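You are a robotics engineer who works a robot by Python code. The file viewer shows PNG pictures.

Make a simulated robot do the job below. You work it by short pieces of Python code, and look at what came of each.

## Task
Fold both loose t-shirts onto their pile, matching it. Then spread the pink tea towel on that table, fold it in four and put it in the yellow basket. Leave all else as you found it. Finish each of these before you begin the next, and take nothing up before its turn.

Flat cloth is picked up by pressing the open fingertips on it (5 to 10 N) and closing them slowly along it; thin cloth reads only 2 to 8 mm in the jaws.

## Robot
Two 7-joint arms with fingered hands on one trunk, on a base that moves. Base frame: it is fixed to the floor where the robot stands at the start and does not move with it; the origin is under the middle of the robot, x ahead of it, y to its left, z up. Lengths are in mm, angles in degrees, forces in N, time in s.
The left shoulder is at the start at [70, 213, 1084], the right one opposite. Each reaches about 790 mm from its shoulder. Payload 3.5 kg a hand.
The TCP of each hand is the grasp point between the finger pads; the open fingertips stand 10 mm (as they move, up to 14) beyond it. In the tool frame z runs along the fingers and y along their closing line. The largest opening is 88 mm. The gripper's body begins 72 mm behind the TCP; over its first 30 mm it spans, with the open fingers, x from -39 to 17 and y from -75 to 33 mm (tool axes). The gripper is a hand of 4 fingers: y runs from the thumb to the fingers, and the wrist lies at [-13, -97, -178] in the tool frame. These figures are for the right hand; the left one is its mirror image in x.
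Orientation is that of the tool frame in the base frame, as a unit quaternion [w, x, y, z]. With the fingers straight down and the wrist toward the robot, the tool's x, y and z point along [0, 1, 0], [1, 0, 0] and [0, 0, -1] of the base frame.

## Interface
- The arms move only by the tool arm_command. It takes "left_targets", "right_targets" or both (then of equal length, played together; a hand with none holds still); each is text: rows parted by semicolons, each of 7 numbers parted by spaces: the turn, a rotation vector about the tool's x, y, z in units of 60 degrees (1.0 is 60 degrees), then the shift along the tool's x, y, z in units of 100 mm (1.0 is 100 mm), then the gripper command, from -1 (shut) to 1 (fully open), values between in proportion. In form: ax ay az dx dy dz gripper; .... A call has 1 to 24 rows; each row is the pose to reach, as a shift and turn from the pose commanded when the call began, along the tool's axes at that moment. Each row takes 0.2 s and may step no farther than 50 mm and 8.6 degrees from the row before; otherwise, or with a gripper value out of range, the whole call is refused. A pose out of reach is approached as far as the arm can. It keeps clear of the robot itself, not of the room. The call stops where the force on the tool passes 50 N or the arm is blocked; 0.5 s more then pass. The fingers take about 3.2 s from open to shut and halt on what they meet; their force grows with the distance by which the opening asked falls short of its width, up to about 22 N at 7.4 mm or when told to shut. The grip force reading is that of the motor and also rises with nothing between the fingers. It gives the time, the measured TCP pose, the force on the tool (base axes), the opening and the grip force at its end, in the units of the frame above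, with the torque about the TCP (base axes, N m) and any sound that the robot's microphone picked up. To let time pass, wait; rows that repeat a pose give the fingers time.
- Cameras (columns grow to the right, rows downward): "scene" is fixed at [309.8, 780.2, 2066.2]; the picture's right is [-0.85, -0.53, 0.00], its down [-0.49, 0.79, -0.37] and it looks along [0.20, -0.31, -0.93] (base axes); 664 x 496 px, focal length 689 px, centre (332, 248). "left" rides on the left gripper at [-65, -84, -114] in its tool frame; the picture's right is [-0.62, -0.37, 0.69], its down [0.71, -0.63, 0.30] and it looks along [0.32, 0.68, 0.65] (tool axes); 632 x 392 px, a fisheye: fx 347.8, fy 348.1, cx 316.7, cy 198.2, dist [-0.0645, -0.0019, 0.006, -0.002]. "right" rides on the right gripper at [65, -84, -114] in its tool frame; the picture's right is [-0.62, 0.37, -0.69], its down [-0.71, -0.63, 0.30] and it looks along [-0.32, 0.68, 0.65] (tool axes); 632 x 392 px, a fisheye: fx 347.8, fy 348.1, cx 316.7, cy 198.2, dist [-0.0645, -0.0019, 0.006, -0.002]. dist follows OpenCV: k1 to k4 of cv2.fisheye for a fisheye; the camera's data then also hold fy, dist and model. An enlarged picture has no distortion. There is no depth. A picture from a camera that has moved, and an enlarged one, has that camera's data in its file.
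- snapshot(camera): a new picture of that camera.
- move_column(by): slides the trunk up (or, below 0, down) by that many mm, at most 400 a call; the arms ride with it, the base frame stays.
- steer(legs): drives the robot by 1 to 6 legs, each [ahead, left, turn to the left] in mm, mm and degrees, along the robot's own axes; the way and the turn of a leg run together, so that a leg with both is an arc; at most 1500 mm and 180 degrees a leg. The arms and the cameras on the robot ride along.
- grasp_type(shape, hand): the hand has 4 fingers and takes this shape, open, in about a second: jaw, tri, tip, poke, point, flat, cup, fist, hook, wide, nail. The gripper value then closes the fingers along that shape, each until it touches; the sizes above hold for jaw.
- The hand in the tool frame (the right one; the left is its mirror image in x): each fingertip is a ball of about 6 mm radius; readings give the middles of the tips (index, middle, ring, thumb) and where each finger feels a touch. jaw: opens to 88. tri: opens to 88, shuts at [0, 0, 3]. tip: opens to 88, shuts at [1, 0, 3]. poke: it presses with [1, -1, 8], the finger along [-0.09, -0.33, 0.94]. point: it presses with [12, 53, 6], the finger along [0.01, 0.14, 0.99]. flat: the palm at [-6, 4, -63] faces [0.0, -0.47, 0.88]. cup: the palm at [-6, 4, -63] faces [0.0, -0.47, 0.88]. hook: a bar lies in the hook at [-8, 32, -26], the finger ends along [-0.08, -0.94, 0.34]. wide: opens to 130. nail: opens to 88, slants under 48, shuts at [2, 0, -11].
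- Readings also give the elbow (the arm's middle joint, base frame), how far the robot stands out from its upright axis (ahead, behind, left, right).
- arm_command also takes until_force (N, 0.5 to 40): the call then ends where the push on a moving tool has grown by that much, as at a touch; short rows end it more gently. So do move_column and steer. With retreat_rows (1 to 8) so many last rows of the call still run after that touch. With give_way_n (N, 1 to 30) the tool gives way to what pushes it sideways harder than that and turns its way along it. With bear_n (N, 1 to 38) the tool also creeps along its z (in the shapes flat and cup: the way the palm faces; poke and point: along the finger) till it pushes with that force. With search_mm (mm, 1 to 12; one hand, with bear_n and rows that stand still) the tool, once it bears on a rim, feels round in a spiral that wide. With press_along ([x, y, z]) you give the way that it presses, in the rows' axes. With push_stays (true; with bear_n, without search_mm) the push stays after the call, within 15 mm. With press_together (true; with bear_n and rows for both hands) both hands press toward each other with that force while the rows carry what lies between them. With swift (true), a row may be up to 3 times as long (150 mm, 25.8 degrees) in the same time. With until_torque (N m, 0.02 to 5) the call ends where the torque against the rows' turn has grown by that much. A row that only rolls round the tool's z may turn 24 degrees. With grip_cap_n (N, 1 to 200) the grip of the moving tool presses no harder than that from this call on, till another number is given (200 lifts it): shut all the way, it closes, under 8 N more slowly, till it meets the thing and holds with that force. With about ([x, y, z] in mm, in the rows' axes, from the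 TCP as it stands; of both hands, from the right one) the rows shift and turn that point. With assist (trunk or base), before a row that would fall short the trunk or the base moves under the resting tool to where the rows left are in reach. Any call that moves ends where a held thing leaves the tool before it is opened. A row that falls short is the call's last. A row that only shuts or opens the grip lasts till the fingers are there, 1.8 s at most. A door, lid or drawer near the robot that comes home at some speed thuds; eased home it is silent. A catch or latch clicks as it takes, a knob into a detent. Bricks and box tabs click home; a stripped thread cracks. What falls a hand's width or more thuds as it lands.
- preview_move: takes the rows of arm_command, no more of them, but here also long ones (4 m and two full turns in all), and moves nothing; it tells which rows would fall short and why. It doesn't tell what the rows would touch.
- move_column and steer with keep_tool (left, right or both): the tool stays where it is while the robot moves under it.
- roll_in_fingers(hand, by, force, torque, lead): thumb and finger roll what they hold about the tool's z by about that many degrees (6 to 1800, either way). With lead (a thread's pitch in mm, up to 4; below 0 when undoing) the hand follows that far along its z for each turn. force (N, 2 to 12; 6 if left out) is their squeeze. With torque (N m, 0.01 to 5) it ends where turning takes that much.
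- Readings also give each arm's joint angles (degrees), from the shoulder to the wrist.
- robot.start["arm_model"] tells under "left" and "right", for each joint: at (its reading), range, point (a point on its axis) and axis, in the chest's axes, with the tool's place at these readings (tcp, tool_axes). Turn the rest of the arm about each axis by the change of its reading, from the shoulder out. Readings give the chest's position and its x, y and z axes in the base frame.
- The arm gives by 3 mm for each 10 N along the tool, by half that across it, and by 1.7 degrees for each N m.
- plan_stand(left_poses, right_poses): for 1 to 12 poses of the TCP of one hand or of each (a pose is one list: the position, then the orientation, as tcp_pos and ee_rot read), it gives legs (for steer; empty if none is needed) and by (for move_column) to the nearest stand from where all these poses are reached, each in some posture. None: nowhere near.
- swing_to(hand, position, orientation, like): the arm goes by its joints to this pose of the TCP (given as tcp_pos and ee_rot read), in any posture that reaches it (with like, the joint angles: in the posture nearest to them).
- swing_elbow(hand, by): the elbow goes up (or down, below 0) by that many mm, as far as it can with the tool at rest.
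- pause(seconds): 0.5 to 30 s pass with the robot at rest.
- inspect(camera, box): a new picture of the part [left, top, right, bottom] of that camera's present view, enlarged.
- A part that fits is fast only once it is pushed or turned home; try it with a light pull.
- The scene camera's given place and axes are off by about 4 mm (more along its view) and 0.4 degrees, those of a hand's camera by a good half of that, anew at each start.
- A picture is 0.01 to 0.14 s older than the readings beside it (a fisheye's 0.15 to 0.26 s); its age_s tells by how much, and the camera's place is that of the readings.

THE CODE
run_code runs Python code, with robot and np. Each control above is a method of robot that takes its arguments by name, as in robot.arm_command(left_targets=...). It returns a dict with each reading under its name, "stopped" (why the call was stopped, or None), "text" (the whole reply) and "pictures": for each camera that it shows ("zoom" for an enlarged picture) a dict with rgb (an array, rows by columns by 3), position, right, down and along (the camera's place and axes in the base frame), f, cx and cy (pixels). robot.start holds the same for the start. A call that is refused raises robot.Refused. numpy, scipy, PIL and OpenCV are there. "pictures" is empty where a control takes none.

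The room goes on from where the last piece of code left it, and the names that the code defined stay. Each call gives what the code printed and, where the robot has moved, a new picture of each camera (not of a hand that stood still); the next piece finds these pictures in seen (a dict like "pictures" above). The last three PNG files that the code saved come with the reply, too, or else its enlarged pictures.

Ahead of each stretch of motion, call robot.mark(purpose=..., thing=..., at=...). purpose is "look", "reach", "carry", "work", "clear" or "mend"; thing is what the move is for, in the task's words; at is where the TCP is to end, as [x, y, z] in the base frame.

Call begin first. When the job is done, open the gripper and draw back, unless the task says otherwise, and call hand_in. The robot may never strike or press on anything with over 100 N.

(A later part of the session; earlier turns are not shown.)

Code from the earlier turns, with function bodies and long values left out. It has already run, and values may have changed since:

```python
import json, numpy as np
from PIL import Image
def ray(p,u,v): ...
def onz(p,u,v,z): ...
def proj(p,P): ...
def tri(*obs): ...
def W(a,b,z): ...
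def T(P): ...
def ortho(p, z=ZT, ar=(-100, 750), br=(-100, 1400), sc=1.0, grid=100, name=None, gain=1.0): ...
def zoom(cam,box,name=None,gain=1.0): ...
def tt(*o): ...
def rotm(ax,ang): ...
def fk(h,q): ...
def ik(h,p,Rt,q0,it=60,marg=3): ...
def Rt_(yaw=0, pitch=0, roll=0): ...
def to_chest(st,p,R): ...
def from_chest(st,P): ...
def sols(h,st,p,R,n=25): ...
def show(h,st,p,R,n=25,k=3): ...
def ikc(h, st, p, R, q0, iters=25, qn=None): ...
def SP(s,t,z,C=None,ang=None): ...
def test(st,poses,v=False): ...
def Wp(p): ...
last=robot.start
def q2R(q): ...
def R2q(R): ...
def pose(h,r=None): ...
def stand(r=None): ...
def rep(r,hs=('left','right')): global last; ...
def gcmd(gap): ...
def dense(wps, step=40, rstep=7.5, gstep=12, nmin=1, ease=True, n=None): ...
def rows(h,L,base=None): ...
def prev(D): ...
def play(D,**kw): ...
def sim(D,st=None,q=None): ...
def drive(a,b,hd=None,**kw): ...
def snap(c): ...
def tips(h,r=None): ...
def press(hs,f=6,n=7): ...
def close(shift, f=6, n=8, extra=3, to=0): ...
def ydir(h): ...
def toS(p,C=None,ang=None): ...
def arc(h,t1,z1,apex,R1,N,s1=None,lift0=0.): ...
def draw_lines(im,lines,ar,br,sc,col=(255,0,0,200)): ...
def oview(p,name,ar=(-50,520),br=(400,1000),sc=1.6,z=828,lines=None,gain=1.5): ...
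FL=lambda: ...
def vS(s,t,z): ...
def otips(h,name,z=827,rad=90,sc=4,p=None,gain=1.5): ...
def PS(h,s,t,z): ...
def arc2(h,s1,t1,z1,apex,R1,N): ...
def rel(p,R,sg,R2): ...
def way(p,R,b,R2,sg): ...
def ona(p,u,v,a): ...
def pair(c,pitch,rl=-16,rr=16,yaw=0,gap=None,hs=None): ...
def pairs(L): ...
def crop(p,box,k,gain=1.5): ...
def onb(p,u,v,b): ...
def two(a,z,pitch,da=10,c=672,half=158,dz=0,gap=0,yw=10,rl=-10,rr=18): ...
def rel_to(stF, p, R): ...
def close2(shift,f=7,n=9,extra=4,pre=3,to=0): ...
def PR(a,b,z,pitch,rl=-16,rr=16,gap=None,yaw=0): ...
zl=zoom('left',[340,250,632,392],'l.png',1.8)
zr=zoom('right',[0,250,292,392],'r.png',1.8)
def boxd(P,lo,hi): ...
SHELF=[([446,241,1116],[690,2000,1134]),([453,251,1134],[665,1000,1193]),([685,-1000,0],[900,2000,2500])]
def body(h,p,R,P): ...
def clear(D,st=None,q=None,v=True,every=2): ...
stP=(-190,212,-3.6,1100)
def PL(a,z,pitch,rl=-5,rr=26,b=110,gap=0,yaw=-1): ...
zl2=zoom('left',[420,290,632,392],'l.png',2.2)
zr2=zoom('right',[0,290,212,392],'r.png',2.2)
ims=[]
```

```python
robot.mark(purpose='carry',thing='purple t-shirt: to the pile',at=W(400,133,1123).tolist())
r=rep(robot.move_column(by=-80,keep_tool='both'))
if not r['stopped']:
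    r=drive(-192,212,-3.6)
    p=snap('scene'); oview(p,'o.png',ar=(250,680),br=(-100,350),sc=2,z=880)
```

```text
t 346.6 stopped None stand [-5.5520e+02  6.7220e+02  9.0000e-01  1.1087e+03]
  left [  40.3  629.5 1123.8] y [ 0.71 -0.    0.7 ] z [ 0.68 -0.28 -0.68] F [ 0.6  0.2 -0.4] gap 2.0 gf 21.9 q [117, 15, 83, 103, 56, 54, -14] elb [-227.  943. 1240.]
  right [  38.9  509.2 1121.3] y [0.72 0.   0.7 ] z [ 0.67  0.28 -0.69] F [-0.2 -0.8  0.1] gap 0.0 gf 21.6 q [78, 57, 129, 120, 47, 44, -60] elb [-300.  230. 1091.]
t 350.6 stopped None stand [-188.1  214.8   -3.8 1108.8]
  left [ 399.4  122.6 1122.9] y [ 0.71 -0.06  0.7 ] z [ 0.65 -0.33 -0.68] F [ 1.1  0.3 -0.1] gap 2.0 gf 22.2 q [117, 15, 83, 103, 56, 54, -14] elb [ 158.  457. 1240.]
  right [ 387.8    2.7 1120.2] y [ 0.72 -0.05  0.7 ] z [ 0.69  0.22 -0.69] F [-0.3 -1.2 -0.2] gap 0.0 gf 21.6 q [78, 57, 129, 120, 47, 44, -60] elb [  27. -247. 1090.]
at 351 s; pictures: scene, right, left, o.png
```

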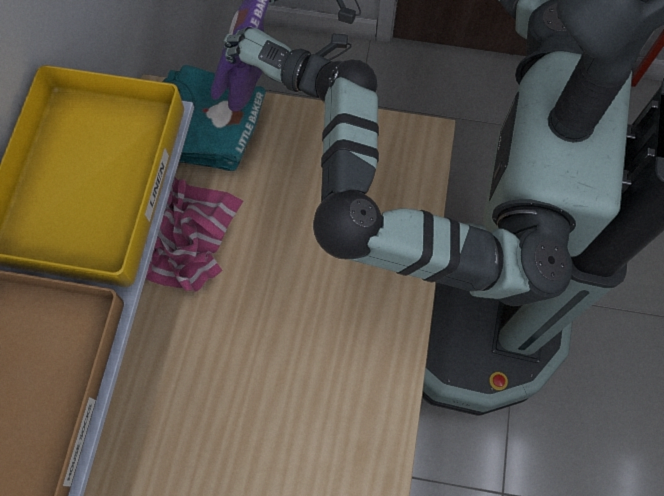

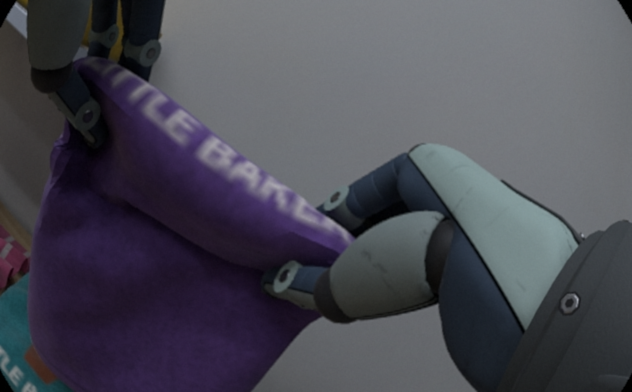

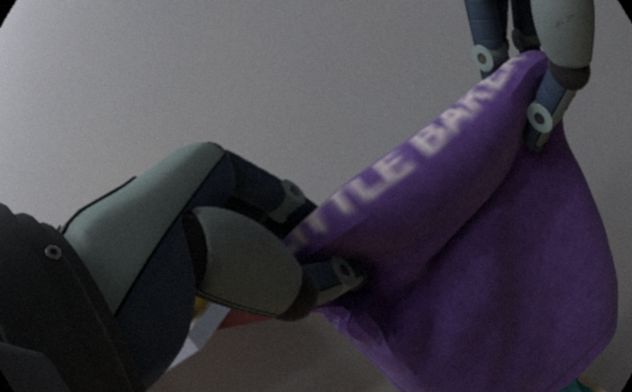

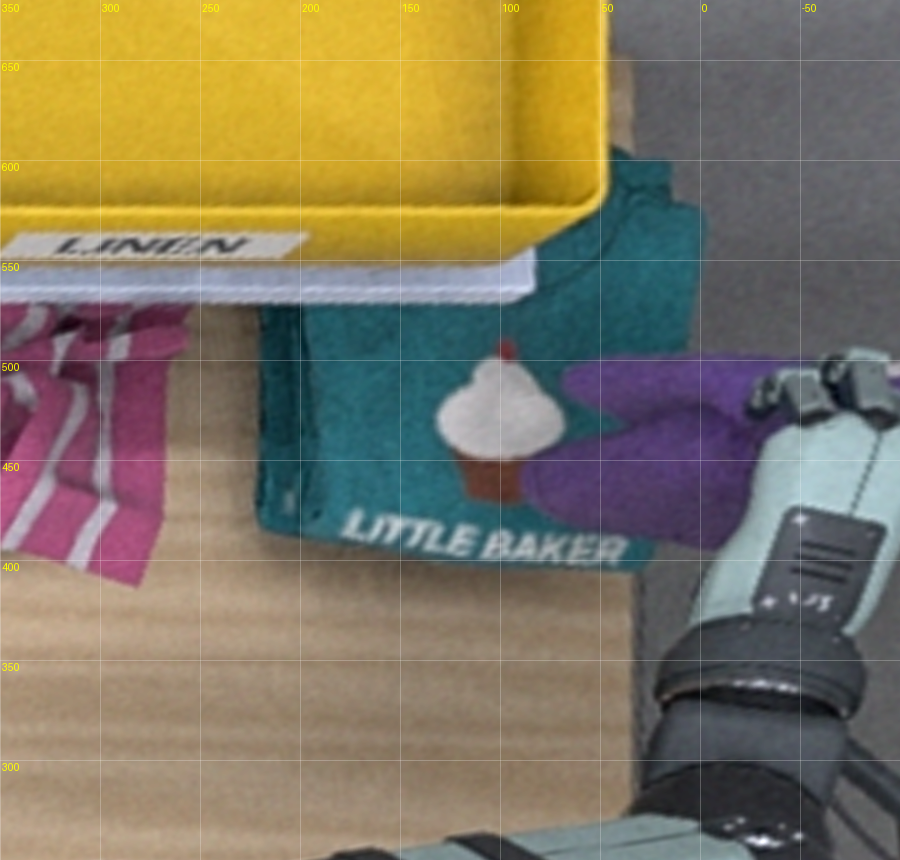

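```python
D=dense(pairs([PL(470,1116,50,-10,22,b=82,yaw=-3),PL(550,1104,56,-3,28,b=102,yaw=-2),PL(600,1094,60,-1,30,b=109,yaw=-1.5)]),step=30)
r=prev(D); q_=clear(D,every=1)
```

```text
preview N 8 : every row is in reach
left fingertips at the last pose, as now bent (base frame): [[1003.0, 370.0, 1099.0], [997.0, 381.0, 1099.0], [986.0, 393.0, 1094.0], [992.0, 369.0, 1086.0]]
right fingertips at the last pose, as now bent (base frame): [[1039.0, 266.0, 1101.0], [1048.0, 256.0, 1097.0], [1053.0, 241.0, 1088.0], [1033.0, 259.0, 1085.0]]
left 0 [ 412.  126. 1122.] [117.  16.  81. 101.  52.  54. -18.] elb [ 158.  455. 1238.] wr [ 229.  199. 1171.] e 0 m 32 clr 78 17 zmin 1121
left 1 [ 437.  133. 1120.] [116.  15.  78.  96.  46.  55. -24.] elb [ 160.  452. 1234.] wr [ 250.  198. 1164.] e 0 m 38 clr 69 16 zmin 1118
left 2 [ 469.  141. 1117.] [115.  14.  74.  90.  39.  55. -30.] elb [ 164.  445. 1228.] wr [ 277.  197. 1155.] e 0 m 37 clr 55 12 zmin 1111
left 3 [ 500.  150. 1113.] [114.  12.  70.  84.  32.  55. -36.] elb [ 167.  435. 1221.] wr [ 305.  195. 1144.] e 0 m 35 clr 45 14 zmin 1100
left 4 [ 532.  158. 1108.] [112.   9.  66.  76.  25.  54. -41.] elb [ 172.  422. 1211.] wr [ 334.  194. 1132.] e 0 m 32 clr 26 11 zmin 1087
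left 5 [ 564.  165. 1103.] [109.   5.  62.  66.  18.  52. -45.] elb [ 177.  404. 1195.] wr [ 363.  192. 1118.] e 0 m 28 clr 16 11 zmin 1074
left 6 [ 590.  169. 1097.] [105.   2.  60.  56.  12.  50. -50.] elb [ 180.  388. 1175.] wr [ 388.  192. 1106.] e 0 m 25 clr 13 10 zmin 1063
left 7 [ 603.  170. 1094.] [103.   0.  60.  50.   8.  48. -54.] elb [ 182.  379. 1161.] wr [ 401.  191. 1099.] e 0 m 23 clr 14 10 zmin 1057
right 0 [ 401.    6. 1120.] [ 81.  57. 122. 117.  38.  42. -64.] elb [  30. -250. 1095.] wr [ 211.  -45. 1169.] e 0 m 25 clr 217 23 zmin 1047
right 1 [ 427.   12. 1118.] [ 82.  56. 115. 111.  26.  38. -71.] elb [  37. -245. 1096.] wr [ 237.  -46. 1160.] e 0 m 32 clr 209 23 zmin 1048
right 2 [ 460.   20. 1116.] [ 83.  52. 109. 103.  15.  32. -76.] elb [  51. -234. 1095.] wr [ 271.  -48. 1147.] e 0 m 38 clr 201 17 zmin 1047
right 3 [ 493.   28. 1112.] [ 84.  48. 104.  94.   7.  26. -80.] elb [  69. -218. 1092.] wr [ 305.  -47. 1133.] e 0 m 43 clr 167 17 zmin 1044
right 4 [ 525.   37. 1107.] [ 84.  42. 101.  83.   0.  18. -82.] elb [  88. -197. 1088.] wr [ 340.  -47. 1118.] e 0 m 46 clr 133 17 zmin 1040
right 5 [ 558.   43. 1102.] [ 83.  36.  99.  71.  -5.   9. -83.] elb [ 109. -170. 1084.] wr [ 376.  -47. 1103.] e 0 m 48 clr 100 17 zmin 1036
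right 6 [ 584.   47. 1096.] [ 83.  30.  97.  58.  -9.   2. -82.] elb [ 125. -142. 1081.] wr [ 404.  -47. 1090.] e 0 m 50 clr 73 17 zmin 1033
right 7 [ 597.   48. 1094.] [ 83.  26.  96.  51. -11.  -3. -81.] elb [ 134. -123. 1080.] wr [ 418.  -47. 1084.] e 0 m 49 clr 60 17 zmin 1032
at 352 s; pictures: scene
```

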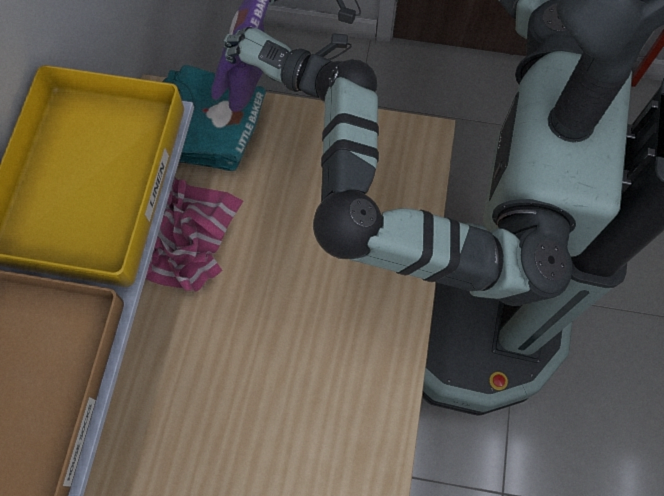

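```python
robot.mark(purpose='carry',thing='purple t-shirt: onto the pile',at=W(*D['left'][-1][0]).tolist())
r=play(D)
zl=zoom('left',[340,250,632,392],'l.png',1.8); zr=zoom('right',[0,250,292,392],'r.png',1.8)
zs=zoom('scene',[100,0,300,190],'z.png',1.6)
```

```text
t 355.0 stopped None stand [-188.   214.8   -3.8 1108.8]
  left [ 602.8  171.2 1094.9] y [ 0.5  -0.01  0.87] z [ 0.86 -0.04 -0.5 ] F [ 0.9 -0.5  0.2] gap 2.0 gf 22.0 q [108, -3, 52, 52, 16, 47, -39] elb [ 176.  370. 1181.]
  right [ 597.6   48.9 1093.9] y [ 0.5  -0.01  0.87] z [ 0.76  0.48 -0.44] F [-0.1 -1.3 -0.1] gap 0.0 gf 21.6 q [76, 26, 116, 54, -1, -2, -97] elb [ 131. -121. 1055.]
  extra {"left joints allow a turn about the tool's z of": [90.0, -40.0], "right joints allow a turn about the tool's z of": [110.0, -30.0]}
at 356 s; pictures: scene, right, left, l.png, r.png, z.png
```

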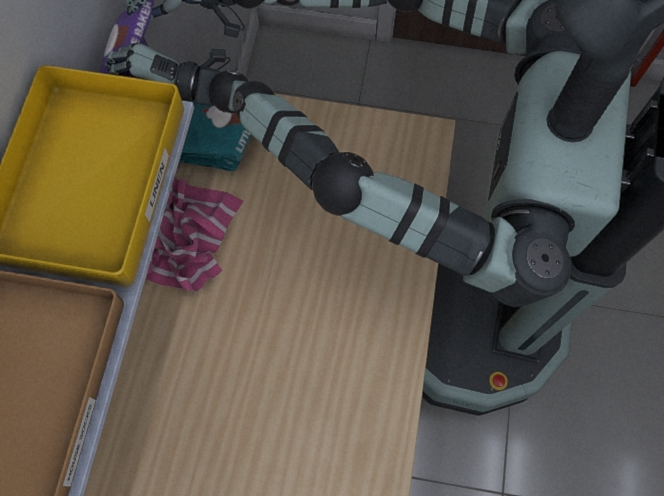

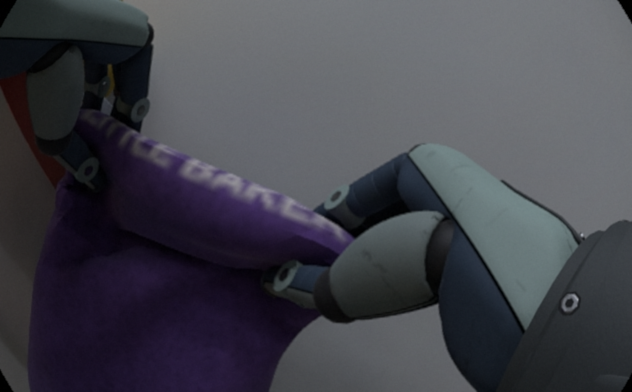

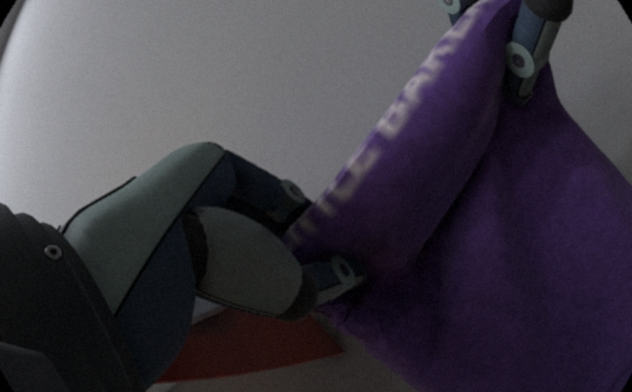

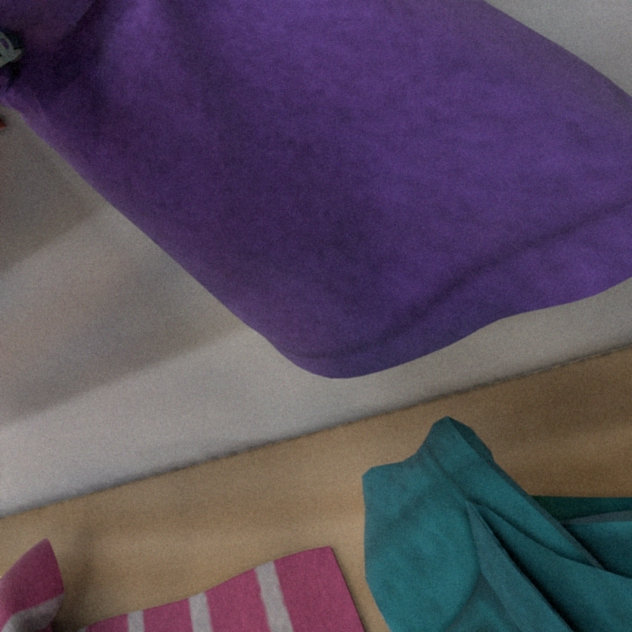

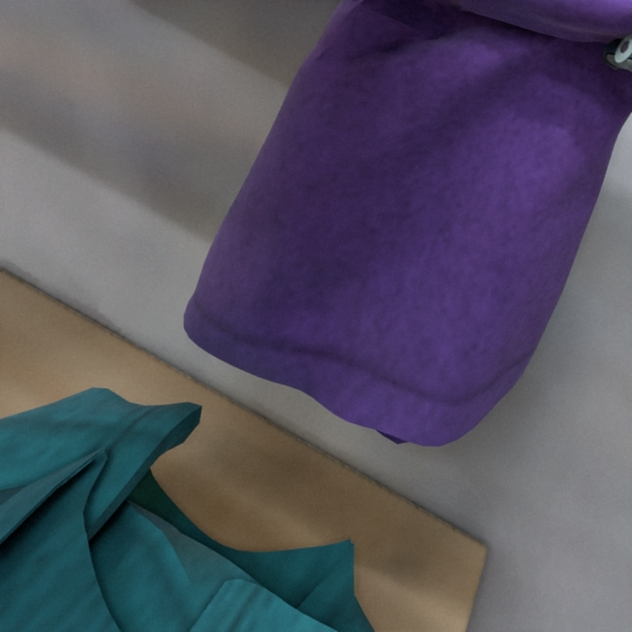

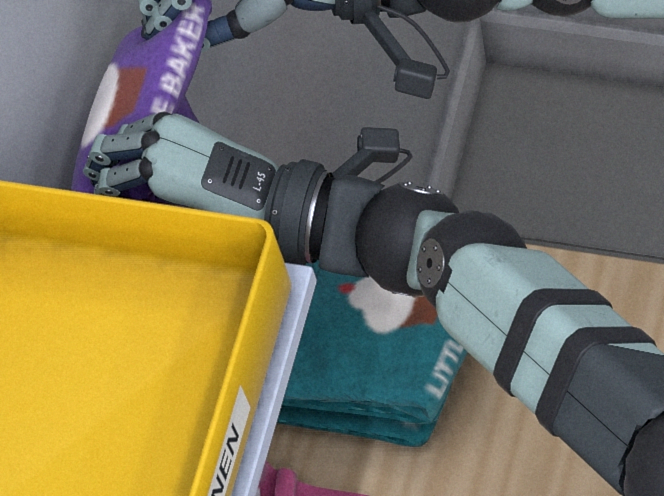

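```python
print('hem L',tt((zl,310,370),(zr,188,332)))
print('hem mid',tt((zl,500,320),(zr,310,395)))
print('teal collar L',tt((zl,447,420),(zr,198,408)))
print('teal shoulder L',tt((zl,367,470),(zr,95,390)))
for n,(u,v) in {'hemL':(188,332),'hemR':(455,440),'hemmid':(310,395)}.items():
    print(n,[T(onz(zr,u,v,z)).round() for z in (905,920,935)])
print('table corner',T(onz(zr,487,546,825)).round(),'pile collar R',T(onz(zr,352,541,862)).round())
oview(zr,'r.png',ar=(480,720),br=(-60,280),sc=2.4,z=885); oview(zl,'l.png',ar=(480,720),br=(0,460),sc=2,z=828)
```

```text
hem L (array([708., 207., 812.]), [9.4, 9.4])
hem mid (array([667., 110., 853.]), [5.6, 5.6])
teal collar L (array([681., 162., 810.]), [4.7, 4.7])
teal shoulder L (array([676., 210., 803.]), [5.6, 5.6])
hemL [array([609., 151., 905.]), array([595., 143., 920.]), array([582., 134., 935.])]
hemR [array([621.,  34., 905.]), array([606.,  36., 920.]), array([592.,  37., 935.])]
hemmid [array([611.,  96., 905.]), array([597.,  92., 920.]), array([583.,  89., 935.])]
table corner [671. -11. 825.] pile collar R [622.  53. 862.]
at 356 s; pictures: r.png, l.png
```

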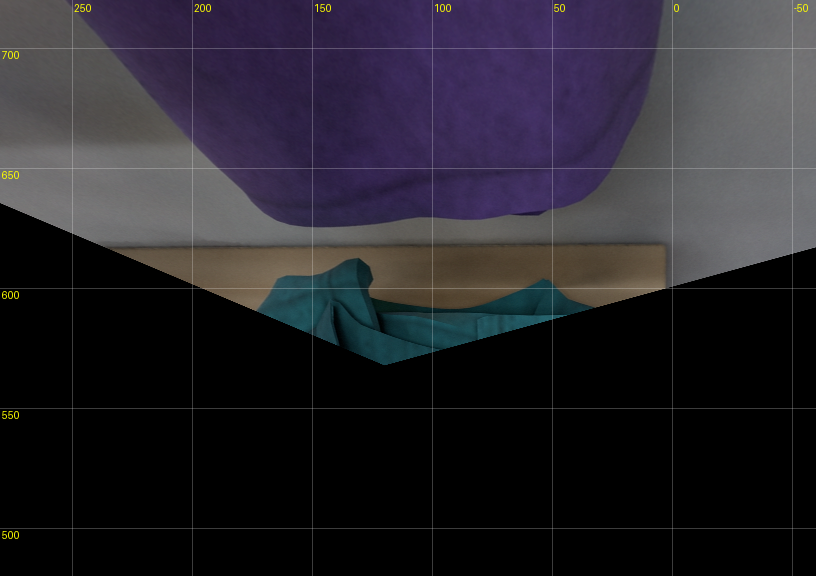

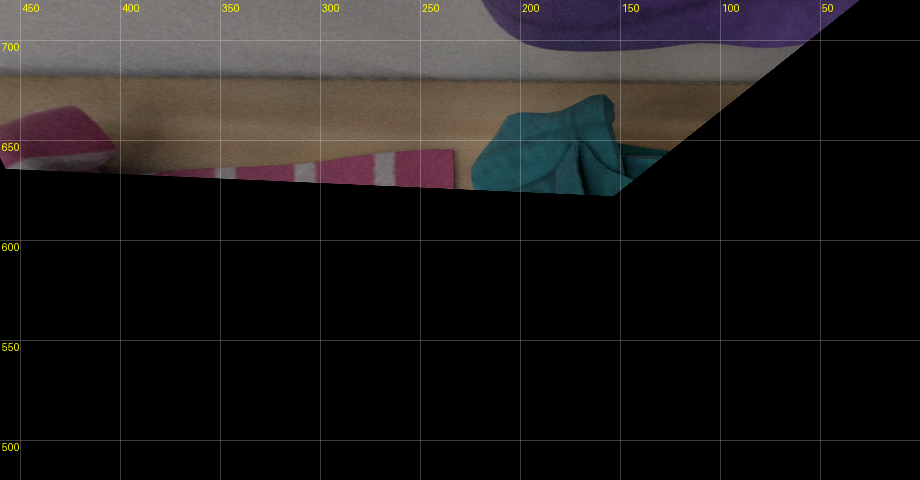

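```python
D=dense(pairs([PL(601,1064,60,-2,29,b=110,yaw=-1.5),PL(578,1026,57,-5,26,b=109,yaw=-1.5),PL(538,982,52,-8,23,b=108,yaw=-1.5),PL(493,941,47,-11,20,b=107,yaw=-1.5),PL(455,914,43,-13,18,b=106,yaw=-1.5)]),step=20)
r=prev(D); q_=clear(D,every=2)
if 'every row is in reach' in r['text']:
    robot.mark(purpose='carry',thing='purple t-shirt: lay it on the pile',at=W(*D['left'][-1][0]).tolist())
    r=play(D)
    zs=zoom('scene',[130,30,310,200],'z.png',1.6); oview(zs,'o.png',ar=(350,680),br=(-40,280),sc=2.6,z=905)
```

```text
preview N 13 : every row is in reach
left fingertips at the last pose, as now bent (base frame): [[871.0, 310.0, 917.0], [868.0, 322.0, 915.0], [857.0, 334.0, 910.0], [858.0, 308.0, 907.0]]
right fingertips at the last pose, as now bent (base frame): [[909.0, 208.0, 917.0], [916.0, 195.0, 914.0], [916.0, 179.0, 908.0], [898.0, 199.0, 905.0]]
left 0 [ 603.  171. 1086.] [104.  -2.  54.  50.  11.  47. -45.] elb [ 179.  370. 1167.] wr [ 402.  193. 1091.] e 0 m 21 clr 14 10 zmin 1049
left 2 [ 599.  171. 1050.] [100.   1.  56.  52.   4.  49. -51.] elb [ 185.  383. 1145.] wr [ 398.  198. 1058.] e 0 m 24 clr 22 14 zmin 1016
left 4 [ 572.  170. 1015.] [ 99.   6.  57.  63.   1.  53. -53.] elb [ 188.  409. 1140.] wr [ 373.  205. 1034.] e 0 m 29 clr 26 14 zmin 991
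left 6 [543. 169. 984.] [ 97.  10.  59.  73.  -1.  56. -55.] elb [ 188.  430. 1134.] wr [ 346.  211. 1015.] e 0 m 33 clr 48 14 zmin 971
left 8 [512. 168. 955.] [ 96.  14.  59.  81.  -2.  59. -56.] elb [ 188.  447. 1126.] wr [319. 216. 996.] e 0 m 37 clr 74 14 zmin 952
left 10 [479. 168. 929.] [ 94.  16.  59.  88.  -4.  62. -56.] elb [ 186.  462. 1118.] wr [290. 221. 981.] e 0 m 39 clr 98 14 zmin 930
left 12 [458. 167. 914.] [ 93.  18.  60.  93.  -4.  64. -57.] elb [ 185.  470. 1112.] wr [272. 224. 973.] e 0 m 41 clr 114 14 zmin 919
right 0 [ 598.   49. 1085.] [ 77.  24. 110.  51.  -5.  -4. -94.] elb [ 133. -119. 1057.] wr [ 419.  -45. 1076.] e 0 m 37 clr 59 17 zmin 1009
right 2 [ 594.   49. 1049.] [ 76.  26. 104.  53. -11.  -1. -90.] elb [ 129. -124. 1048.] wr [ 411.  -41. 1044.] e 0 m 43 clr 64 17 zmin 1000
right 4 [ 567.   48. 1014.] [ 74.  32.  98.  66. -13.   9. -89.] elb [ 113. -152. 1041.] wr [ 381.  -35. 1022.] e 0 m 49 clr 92 17 zmin 980
right 6 [537.  47. 983.] [ 73.  37.  94.  76. -14.  17. -88.] elb [  97. -174. 1038.] wr [ 351.  -30. 1004.] e 0 m 53 clr 122 17 zmin 962
right 8 [507.  46. 954.] [ 72.  41.  90.  85. -15.  24. -89.] elb [  83. -191. 1037.] wr [319. -24. 988.] e 0 m 57 clr 154 17 zmin 944
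right 10 [474.  46. 928.] [ 72.  45.  87.  94. -16.  30. -89.] elb [  69. -206. 1036.] wr [287. -20. 975.] e 0 m 50 clr 187 17 zmin 924
right 12 [452.  45. 914.] [ 72.  47.  85.  99. -17.  34. -89.] elb [  62. -214. 1038.] wr [267. -17. 968.] e 0 m 45 clr 209 17 zmin 914
t 359.9 stopped None stand [-188.   214.8   -3.8 1108.5]
  left [457.4 166.  913.8] y [ 0.73 -0.02  0.68] z [ 0.66 -0.24 -0.71] F [1.5 0.  0.4] gap 1.9 gf 22.2 q [103, 10, 49, 93, 11, 64, -30] elb [ 185.  439. 1159.]
  right [452.4  45.1 913.1] y [ 0.73 -0.02  0.68] z [ 0.66  0.3  -0.69] F [ 0.1 -1.   0.1] gap 0.0 gf 22.2 q [54, 46, 110, 100, -10, 32, -101] elb [  39. -206.  986.]
  extra {"left joints allow a turn about the tool's z of": [220.0, -140.0], "right joints allow a turn about the tool's z of": [140.0, -200.0]}
at 360 s; pictures: scene, right, left, z.png, o.png
```

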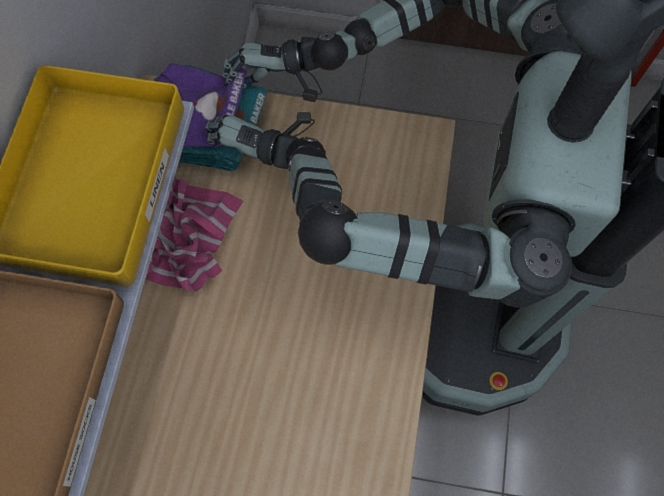

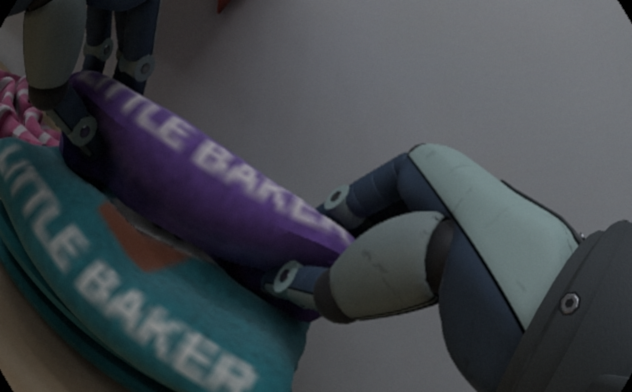

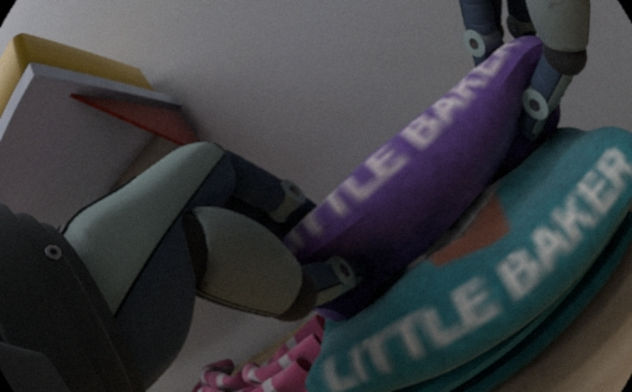

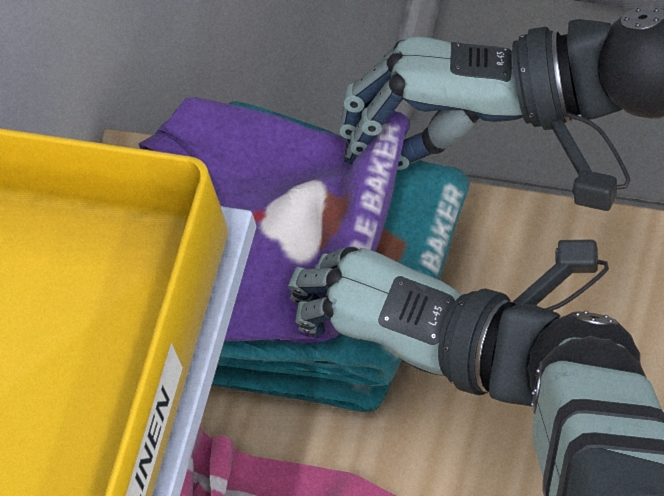

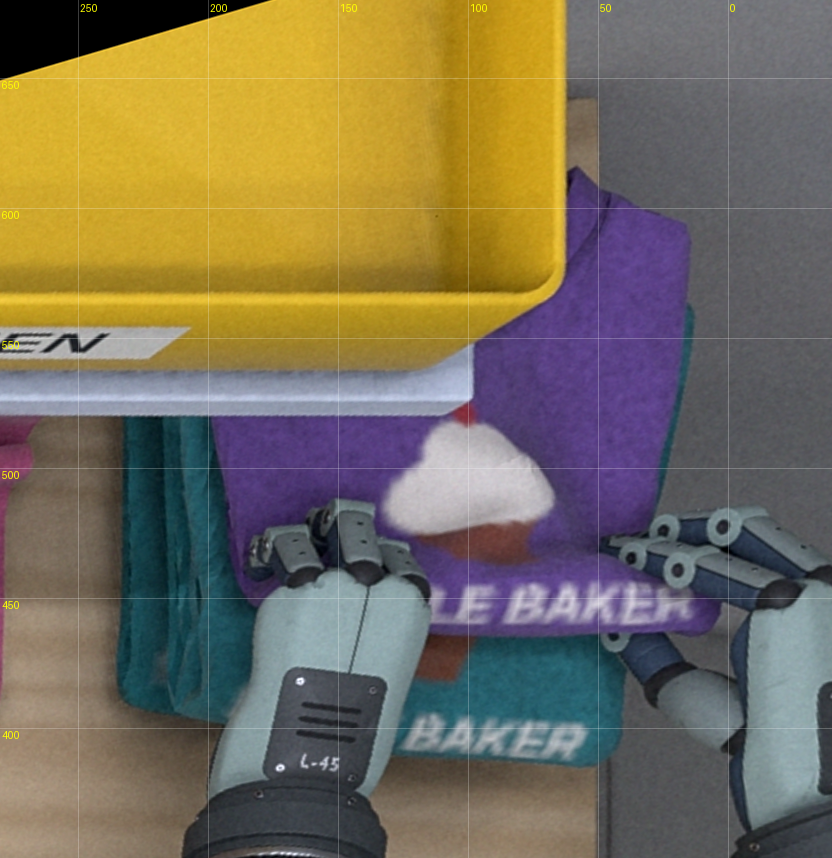

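```python
def PLr(a,z,g,pitch=43): return PL(a,z,pitch,-13,18,b=106,gap=g,yaw=-1.5)
D=dense(pairs([PLr(450,914,0),PLr(452,924,28),PLr(455,938,62),PLr(432,940,66),PLr(400,944,66),PLr(365,975,66,38)]),step=22,gstep=9)
r=prev(D)
if 'every row is in reach' in r['text']:
    robot.mark(purpose='clear',thing='purple t-shirt: let go on the pile',at=W(*D['left'][-1][0]).tolist())
    r=play(D)
    zs=zoom('scene',[130,30,310,200],'z.png',1.6); oview(zs,'o.png',ar=(350,680),br=(-40,280),sc=2.6,z=905)
```

```text
preview N 12 : every row is in reach
left fingertips at the last pose, as now bent (base frame): [[788.0, 276.0, 978.0], [784.0, 288.0, 976.0], [773.0, 301.0, 971.0], [774.0, 274.0, 969.0]]
right fingertips at the last pose, as now bent (base frame): [[826.0, 174.0, 977.0], [832.0, 161.0, 974.0], [832.0, 145.0, 969.0], [815.0, 165.0, 966.0]]
t 366.9 stopped None stand [-188.   214.8   -3.8 1108.7]
  left [368.4 167.6 975.3] y [ 0.79 -0.02  0.62] z [ 0.59 -0.24 -0.77] F [0.7 0.5 0.2] gap 65.8 gf 0.0 q [77, 23, 104, 114, 55, 80, -39] elb [ 176.  496. 1053.]
  right [362.3  45.3 974.5] y [ 0.79 -0.02  0.61] z [ 0.59  0.29 -0.75] F [-0.3 -1.  -0.1] gap 66.5 gf 0.1 q [59, 59, 116, 126, 13, 48, -81] elb [   3. -250. 1030.]
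  extra {"left joints allow a turn about the tool's z of": [0.0, -50.0], "right joints allow a turn about the tool's z of": [20.0, -190.0]}
at 367 s; pictures: scene, right, left, z.png, o.png
```

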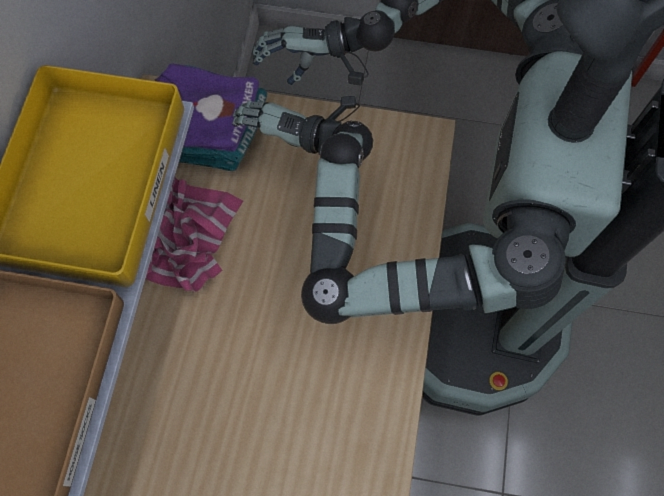

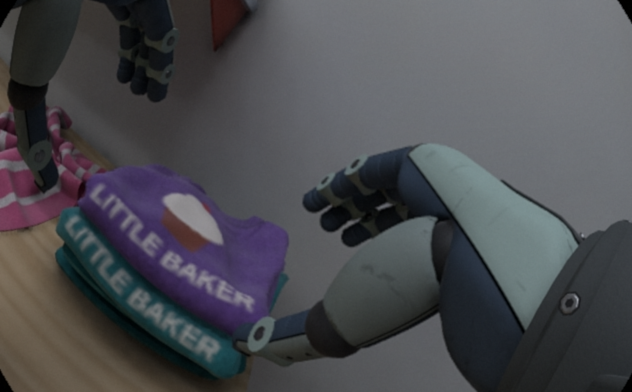

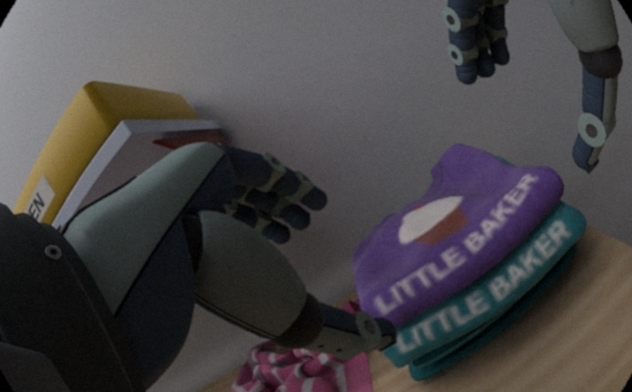

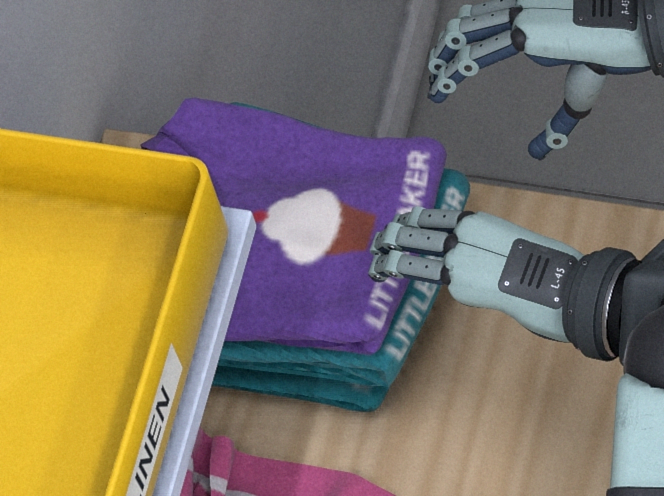

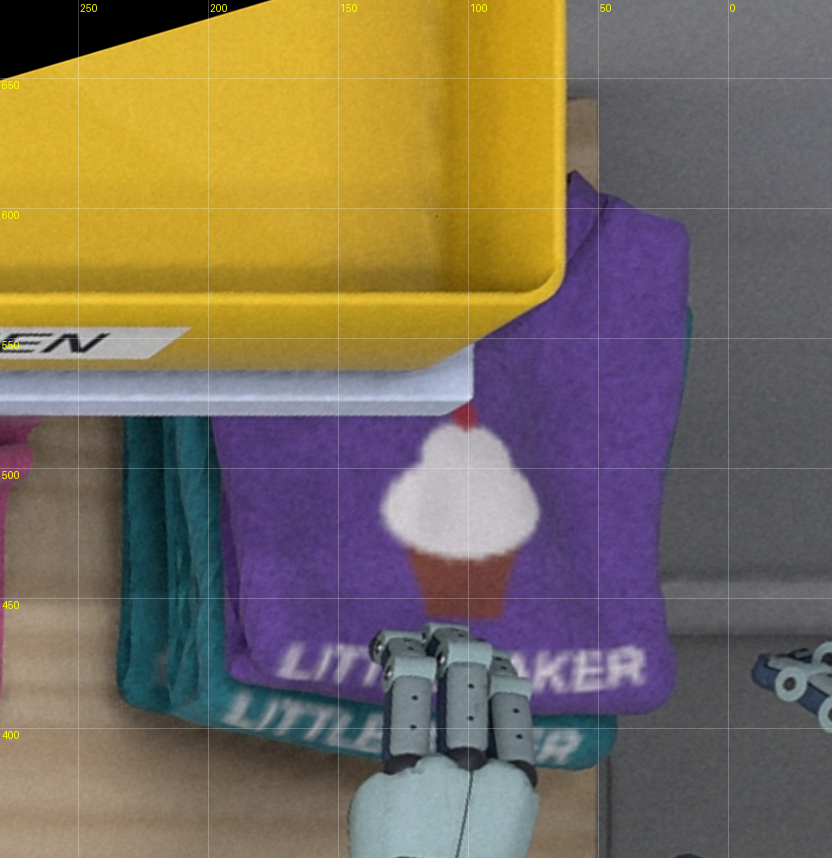

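```python
zs=zoom('scene',[120,160,270,305],'z.png',1.6); oview(zs,'o.png',ar=(370,680),br=(190,500),sc=2.8,z=830)
zl=zoom('left',[215,325,390,392],'l.png',2.0)
```

```text
at 367 s; pictures: z.png, o.png, l.png
```

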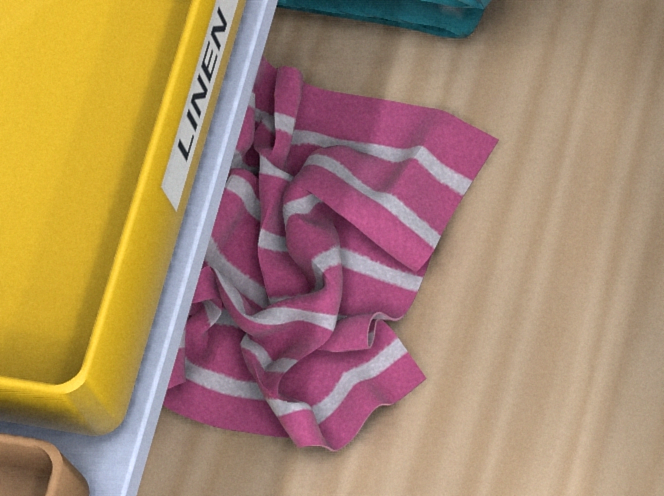

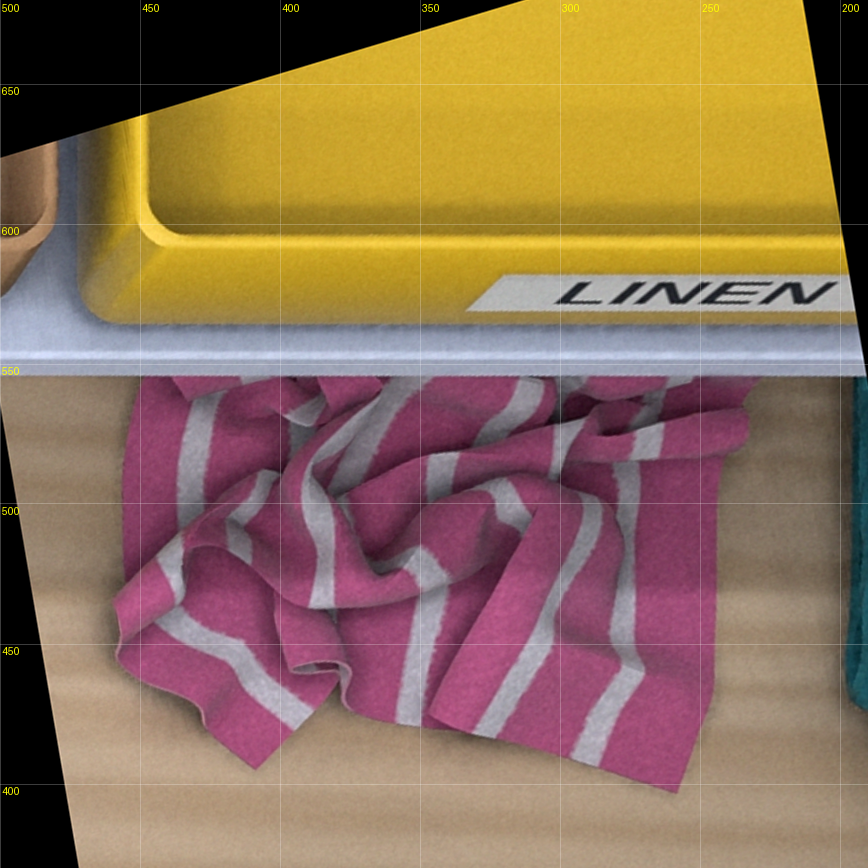

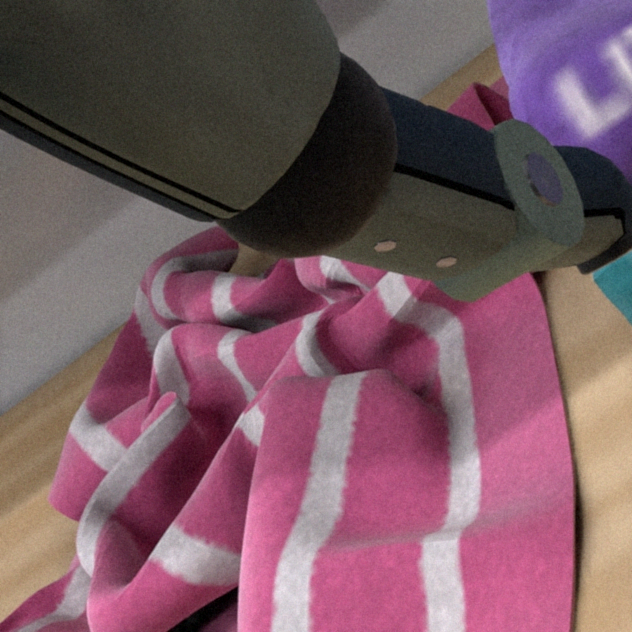

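```python
stF=(-262,350,0,1185)
RRt=Rt_(20,3,8); RLt=Rt_(-8,3,-8)
print(test(stF,{'left':[(np.array([439,407,833.]),RLt),(np.array([330,440,1050.]),RLt),(np.array([260,490,1250.]),Rt_(-14,30,-8)),(np.array([390,490,1230.]),Rt_(-14,30,-8)),(np.array([60,490,850.]),Rt_(-14,10,-8))],
 'right':[(np.array([426,270,833.]),RRt),(np.array([330,280,1050.]),RRt),(np.array([260,260,1250.]),Rt_(14,30,8)),(np.array([390,260,1230.]),Rt_(14,30,8)),(np.array([60,260,850.]),Rt_(14,10,8))]},True))
stF0=(-262,350,0,stand()[3])
tl=rel_to(stF0,np.array([330,415,905.]),Rt_(-8,10,-8)); tr=rel_to(stF0,np.array([325,262,905.]),Rt_(20,10,8))
print(tl[0],tr[0])
```

```text
left [439. 407. 833.] q [ 83.   2.  54.  34.  25.  -5. -44.] elb [  97.  546. 1136.] wr [ 339.  459. 1002.] 25
left [ 330.  440. 1050.] q [125.  26.  55.  95.  43.   2. -24.] elb [  41.  667. 1330.] wr [ 230.  492. 1219.] 41
left [ 260.  490. 1250.] q [138.  54.  79. 119.  55.  11. -34.] elb [ -60.  784. 1328.] wr [ 103.  568. 1353.] 25
left [ 390.  490. 1230.] q [125.  41.  75.  89.  39.   7. -51.] elb [   6.  735. 1317.] wr [ 233.  567. 1332.] 45
left [ 60. 490. 850.] q [  91.   28.   -0.  141.  -81.   53. -109.] elb [  65.  702. 1162.] wr [-41. 562. 991.] -18
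right [426. 270. 833.] q [ 85.   9.  55.  41.  20. -10. -56.] elb [  98.  112. 1142.] wr [ 339.  199. 1002.] 32
right [ 330.  280. 1050.] q [122.  26.  58.  91.  39.  -3. -37.] elb [  48.   29. 1317.] wr [ 243.  209. 1219.] 45
right [ 260.  260. 1250.] q [140.  44.  77. 118.  55.  15. -25.] elb [ -40.  -48. 1358.] wr [ 103.  182. 1353.] 26
right [ 390.  260. 1230.] q [126.  33.  73.  88.  39.  10. -44.] elb [  21.   -4. 1333.] wr [ 233.  183. 1333.] 44
right [ 60. 260. 850.] q [ 90.  13.  45. 141.  81.  80.  38.] elb [  98.   92. 1166.] wr [-45. 195. 996.] -12
-18
[406.95378824 240.92413104 905.        ] [391.95781485  88.57873143 905.        ]
at 367 s; pictures: none, as the robot has not moved
```

```python
robot.mark(purpose='reach',thing='pink tea towel: its two near corners',at=W(425,410,880).tolist())
r=drive(-282,350,0)
D=dense({'left':[(np.array([350,385,935.]),Rt_(-5,20,-11),46),(np.array([418,412,880.]),RLt,34)],'right':[(np.array([345,245,935.]),Rt_(10,20,13),46),(np.array([406,263,880.]),RRt,34)]},step=30)
r=prev(D); q_=clear(D)
if 'every row is in reach' in r['text']:
    play(D)
    otips('left','l.png',z=826,rad=100,sc=3.6); otips('right','r.png',z=826,rad=100,sc=3.6)
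```

```text
t 368.9 stopped None stand [-2.8360e+02  3.5270e+02 -1.0000e-01  1.1086e+03]
  left [276.4 338.7 975.1] y [0.79 0.03 0.62] z [ 0.61 -0.2  -0.77] F [1.  0.3 0. ] gap 66.0 gf 0.1 q [77, 23, 104, 114, 55, 80, -39] elb [  64.  654. 1053.]
  right [279.  216.6 974.4] y [0.79 0.03 0.62] z [ 0.57  0.33 -0.75] F [-0.3 -1.2  0. ] gap 66.5 gf 0.0 q [59, 59, 116, 126, 13, 48, -81] elb [ -61. -101. 1030.]
preview N 7 : every row is in reach
left fingertips at the last pose, as now bent (base frame): [[771.0, 529.0, 880.0], [766.0, 543.0, 878.0], [764.0, 556.0, 879.0], [693.0, 514.0, 875.0]]
right fingertips at the last pose, as now bent (base frame): [[803.0, 413.0, 880.0], [812.0, 402.0, 878.0], [822.0, 392.0, 879.0], [748.0, 356.0, 875.0]]
left 0 [287. 347. 970.] [ 82.  25.  99. 111.  51.  72. -40.] elb [  61.  664. 1074.] wr [ 108.  394. 1054.] e 0 m 33 clr 168 16 zmin 973
left 2 [335. 377. 944.] [ 88.  29.  94.  98.  45.  47. -45.] elb [  56.  681. 1101.] wr [ 181.  434. 1063.] e 0 m 39 clr 134 14 zmin 943
left 4 [387. 402. 907.] [ 91.  22.  89.  72.  47.  24. -53.] elb [  69.  646. 1113.] wr [ 265.  457. 1060.] e 0 m 37 clr 109 20 zmin 903
left 6 [418. 412. 880.] [ 92.  10.  83.  45.  48.   6. -60.] elb [  79.  587. 1116.] wr [ 318.  464. 1049.] e 0 m 33 clr 100 9 zmin 874
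right 0 [289. 221. 970.] [ 66.  57. 111. 121.  19.  46. -75.] elb [ -46.  -95. 1042.] wr [ 118.  147. 1050.] e 0 m 23 clr 168 22 zmin 970
right 2 [332. 240. 944.] [ 78.  46. 104. 103.  37.  34. -64.] elb [   4.  -56. 1071.] wr [ 185.  163. 1061.] e 0 m 41 clr 138 20 zmin 942
right 4 [379. 256. 907.] [ 87.  31.  95.  75.  45.  15. -68.] elb [  50.    9. 1097.] wr [ 267.  180. 1059.] e 0 m 39 clr 113 20 zmin 903
right 6 [406. 263. 880.] [ 91.  17.  86.  49.  47.  -1. -74.] elb [  74.   78. 1111.] wr [ 319.  192. 1049.] e 0 m 37 clr 106 10 zmin 874
t 370.9 stopped None stand [-2.837e+02  3.528e+02 -1.000e-01  1.109e+03]
  left [417.5 412.3 881.3] y [ 0.99 -0.14  0.05] z [ 0.03 -0.15 -0.99] F [-0.1  0.3  0.5] gap 32.8 gf 0.1 q [88, 12, 96, 48, 52, 15, -68] elb [  81.  601. 1100.]
  right [406.2 263.7 880.5] y [0.94 0.34 0.06] z [ 0.    0.15 -0.99] F [-0.4 -0.2  0. ] gap 33.3 gf 0.1 q [83, 18, 108, 49, 55, 12, -87] elb [  74.   73. 1083.]
  extra {"left joints allow a turn about the tool's z of": [40.0, -30.0], "right joints allow a turn about the tool's z of": [70.0, -20.0]}
at 371 s; pictures: scene, right, left, l.png, r.png
```

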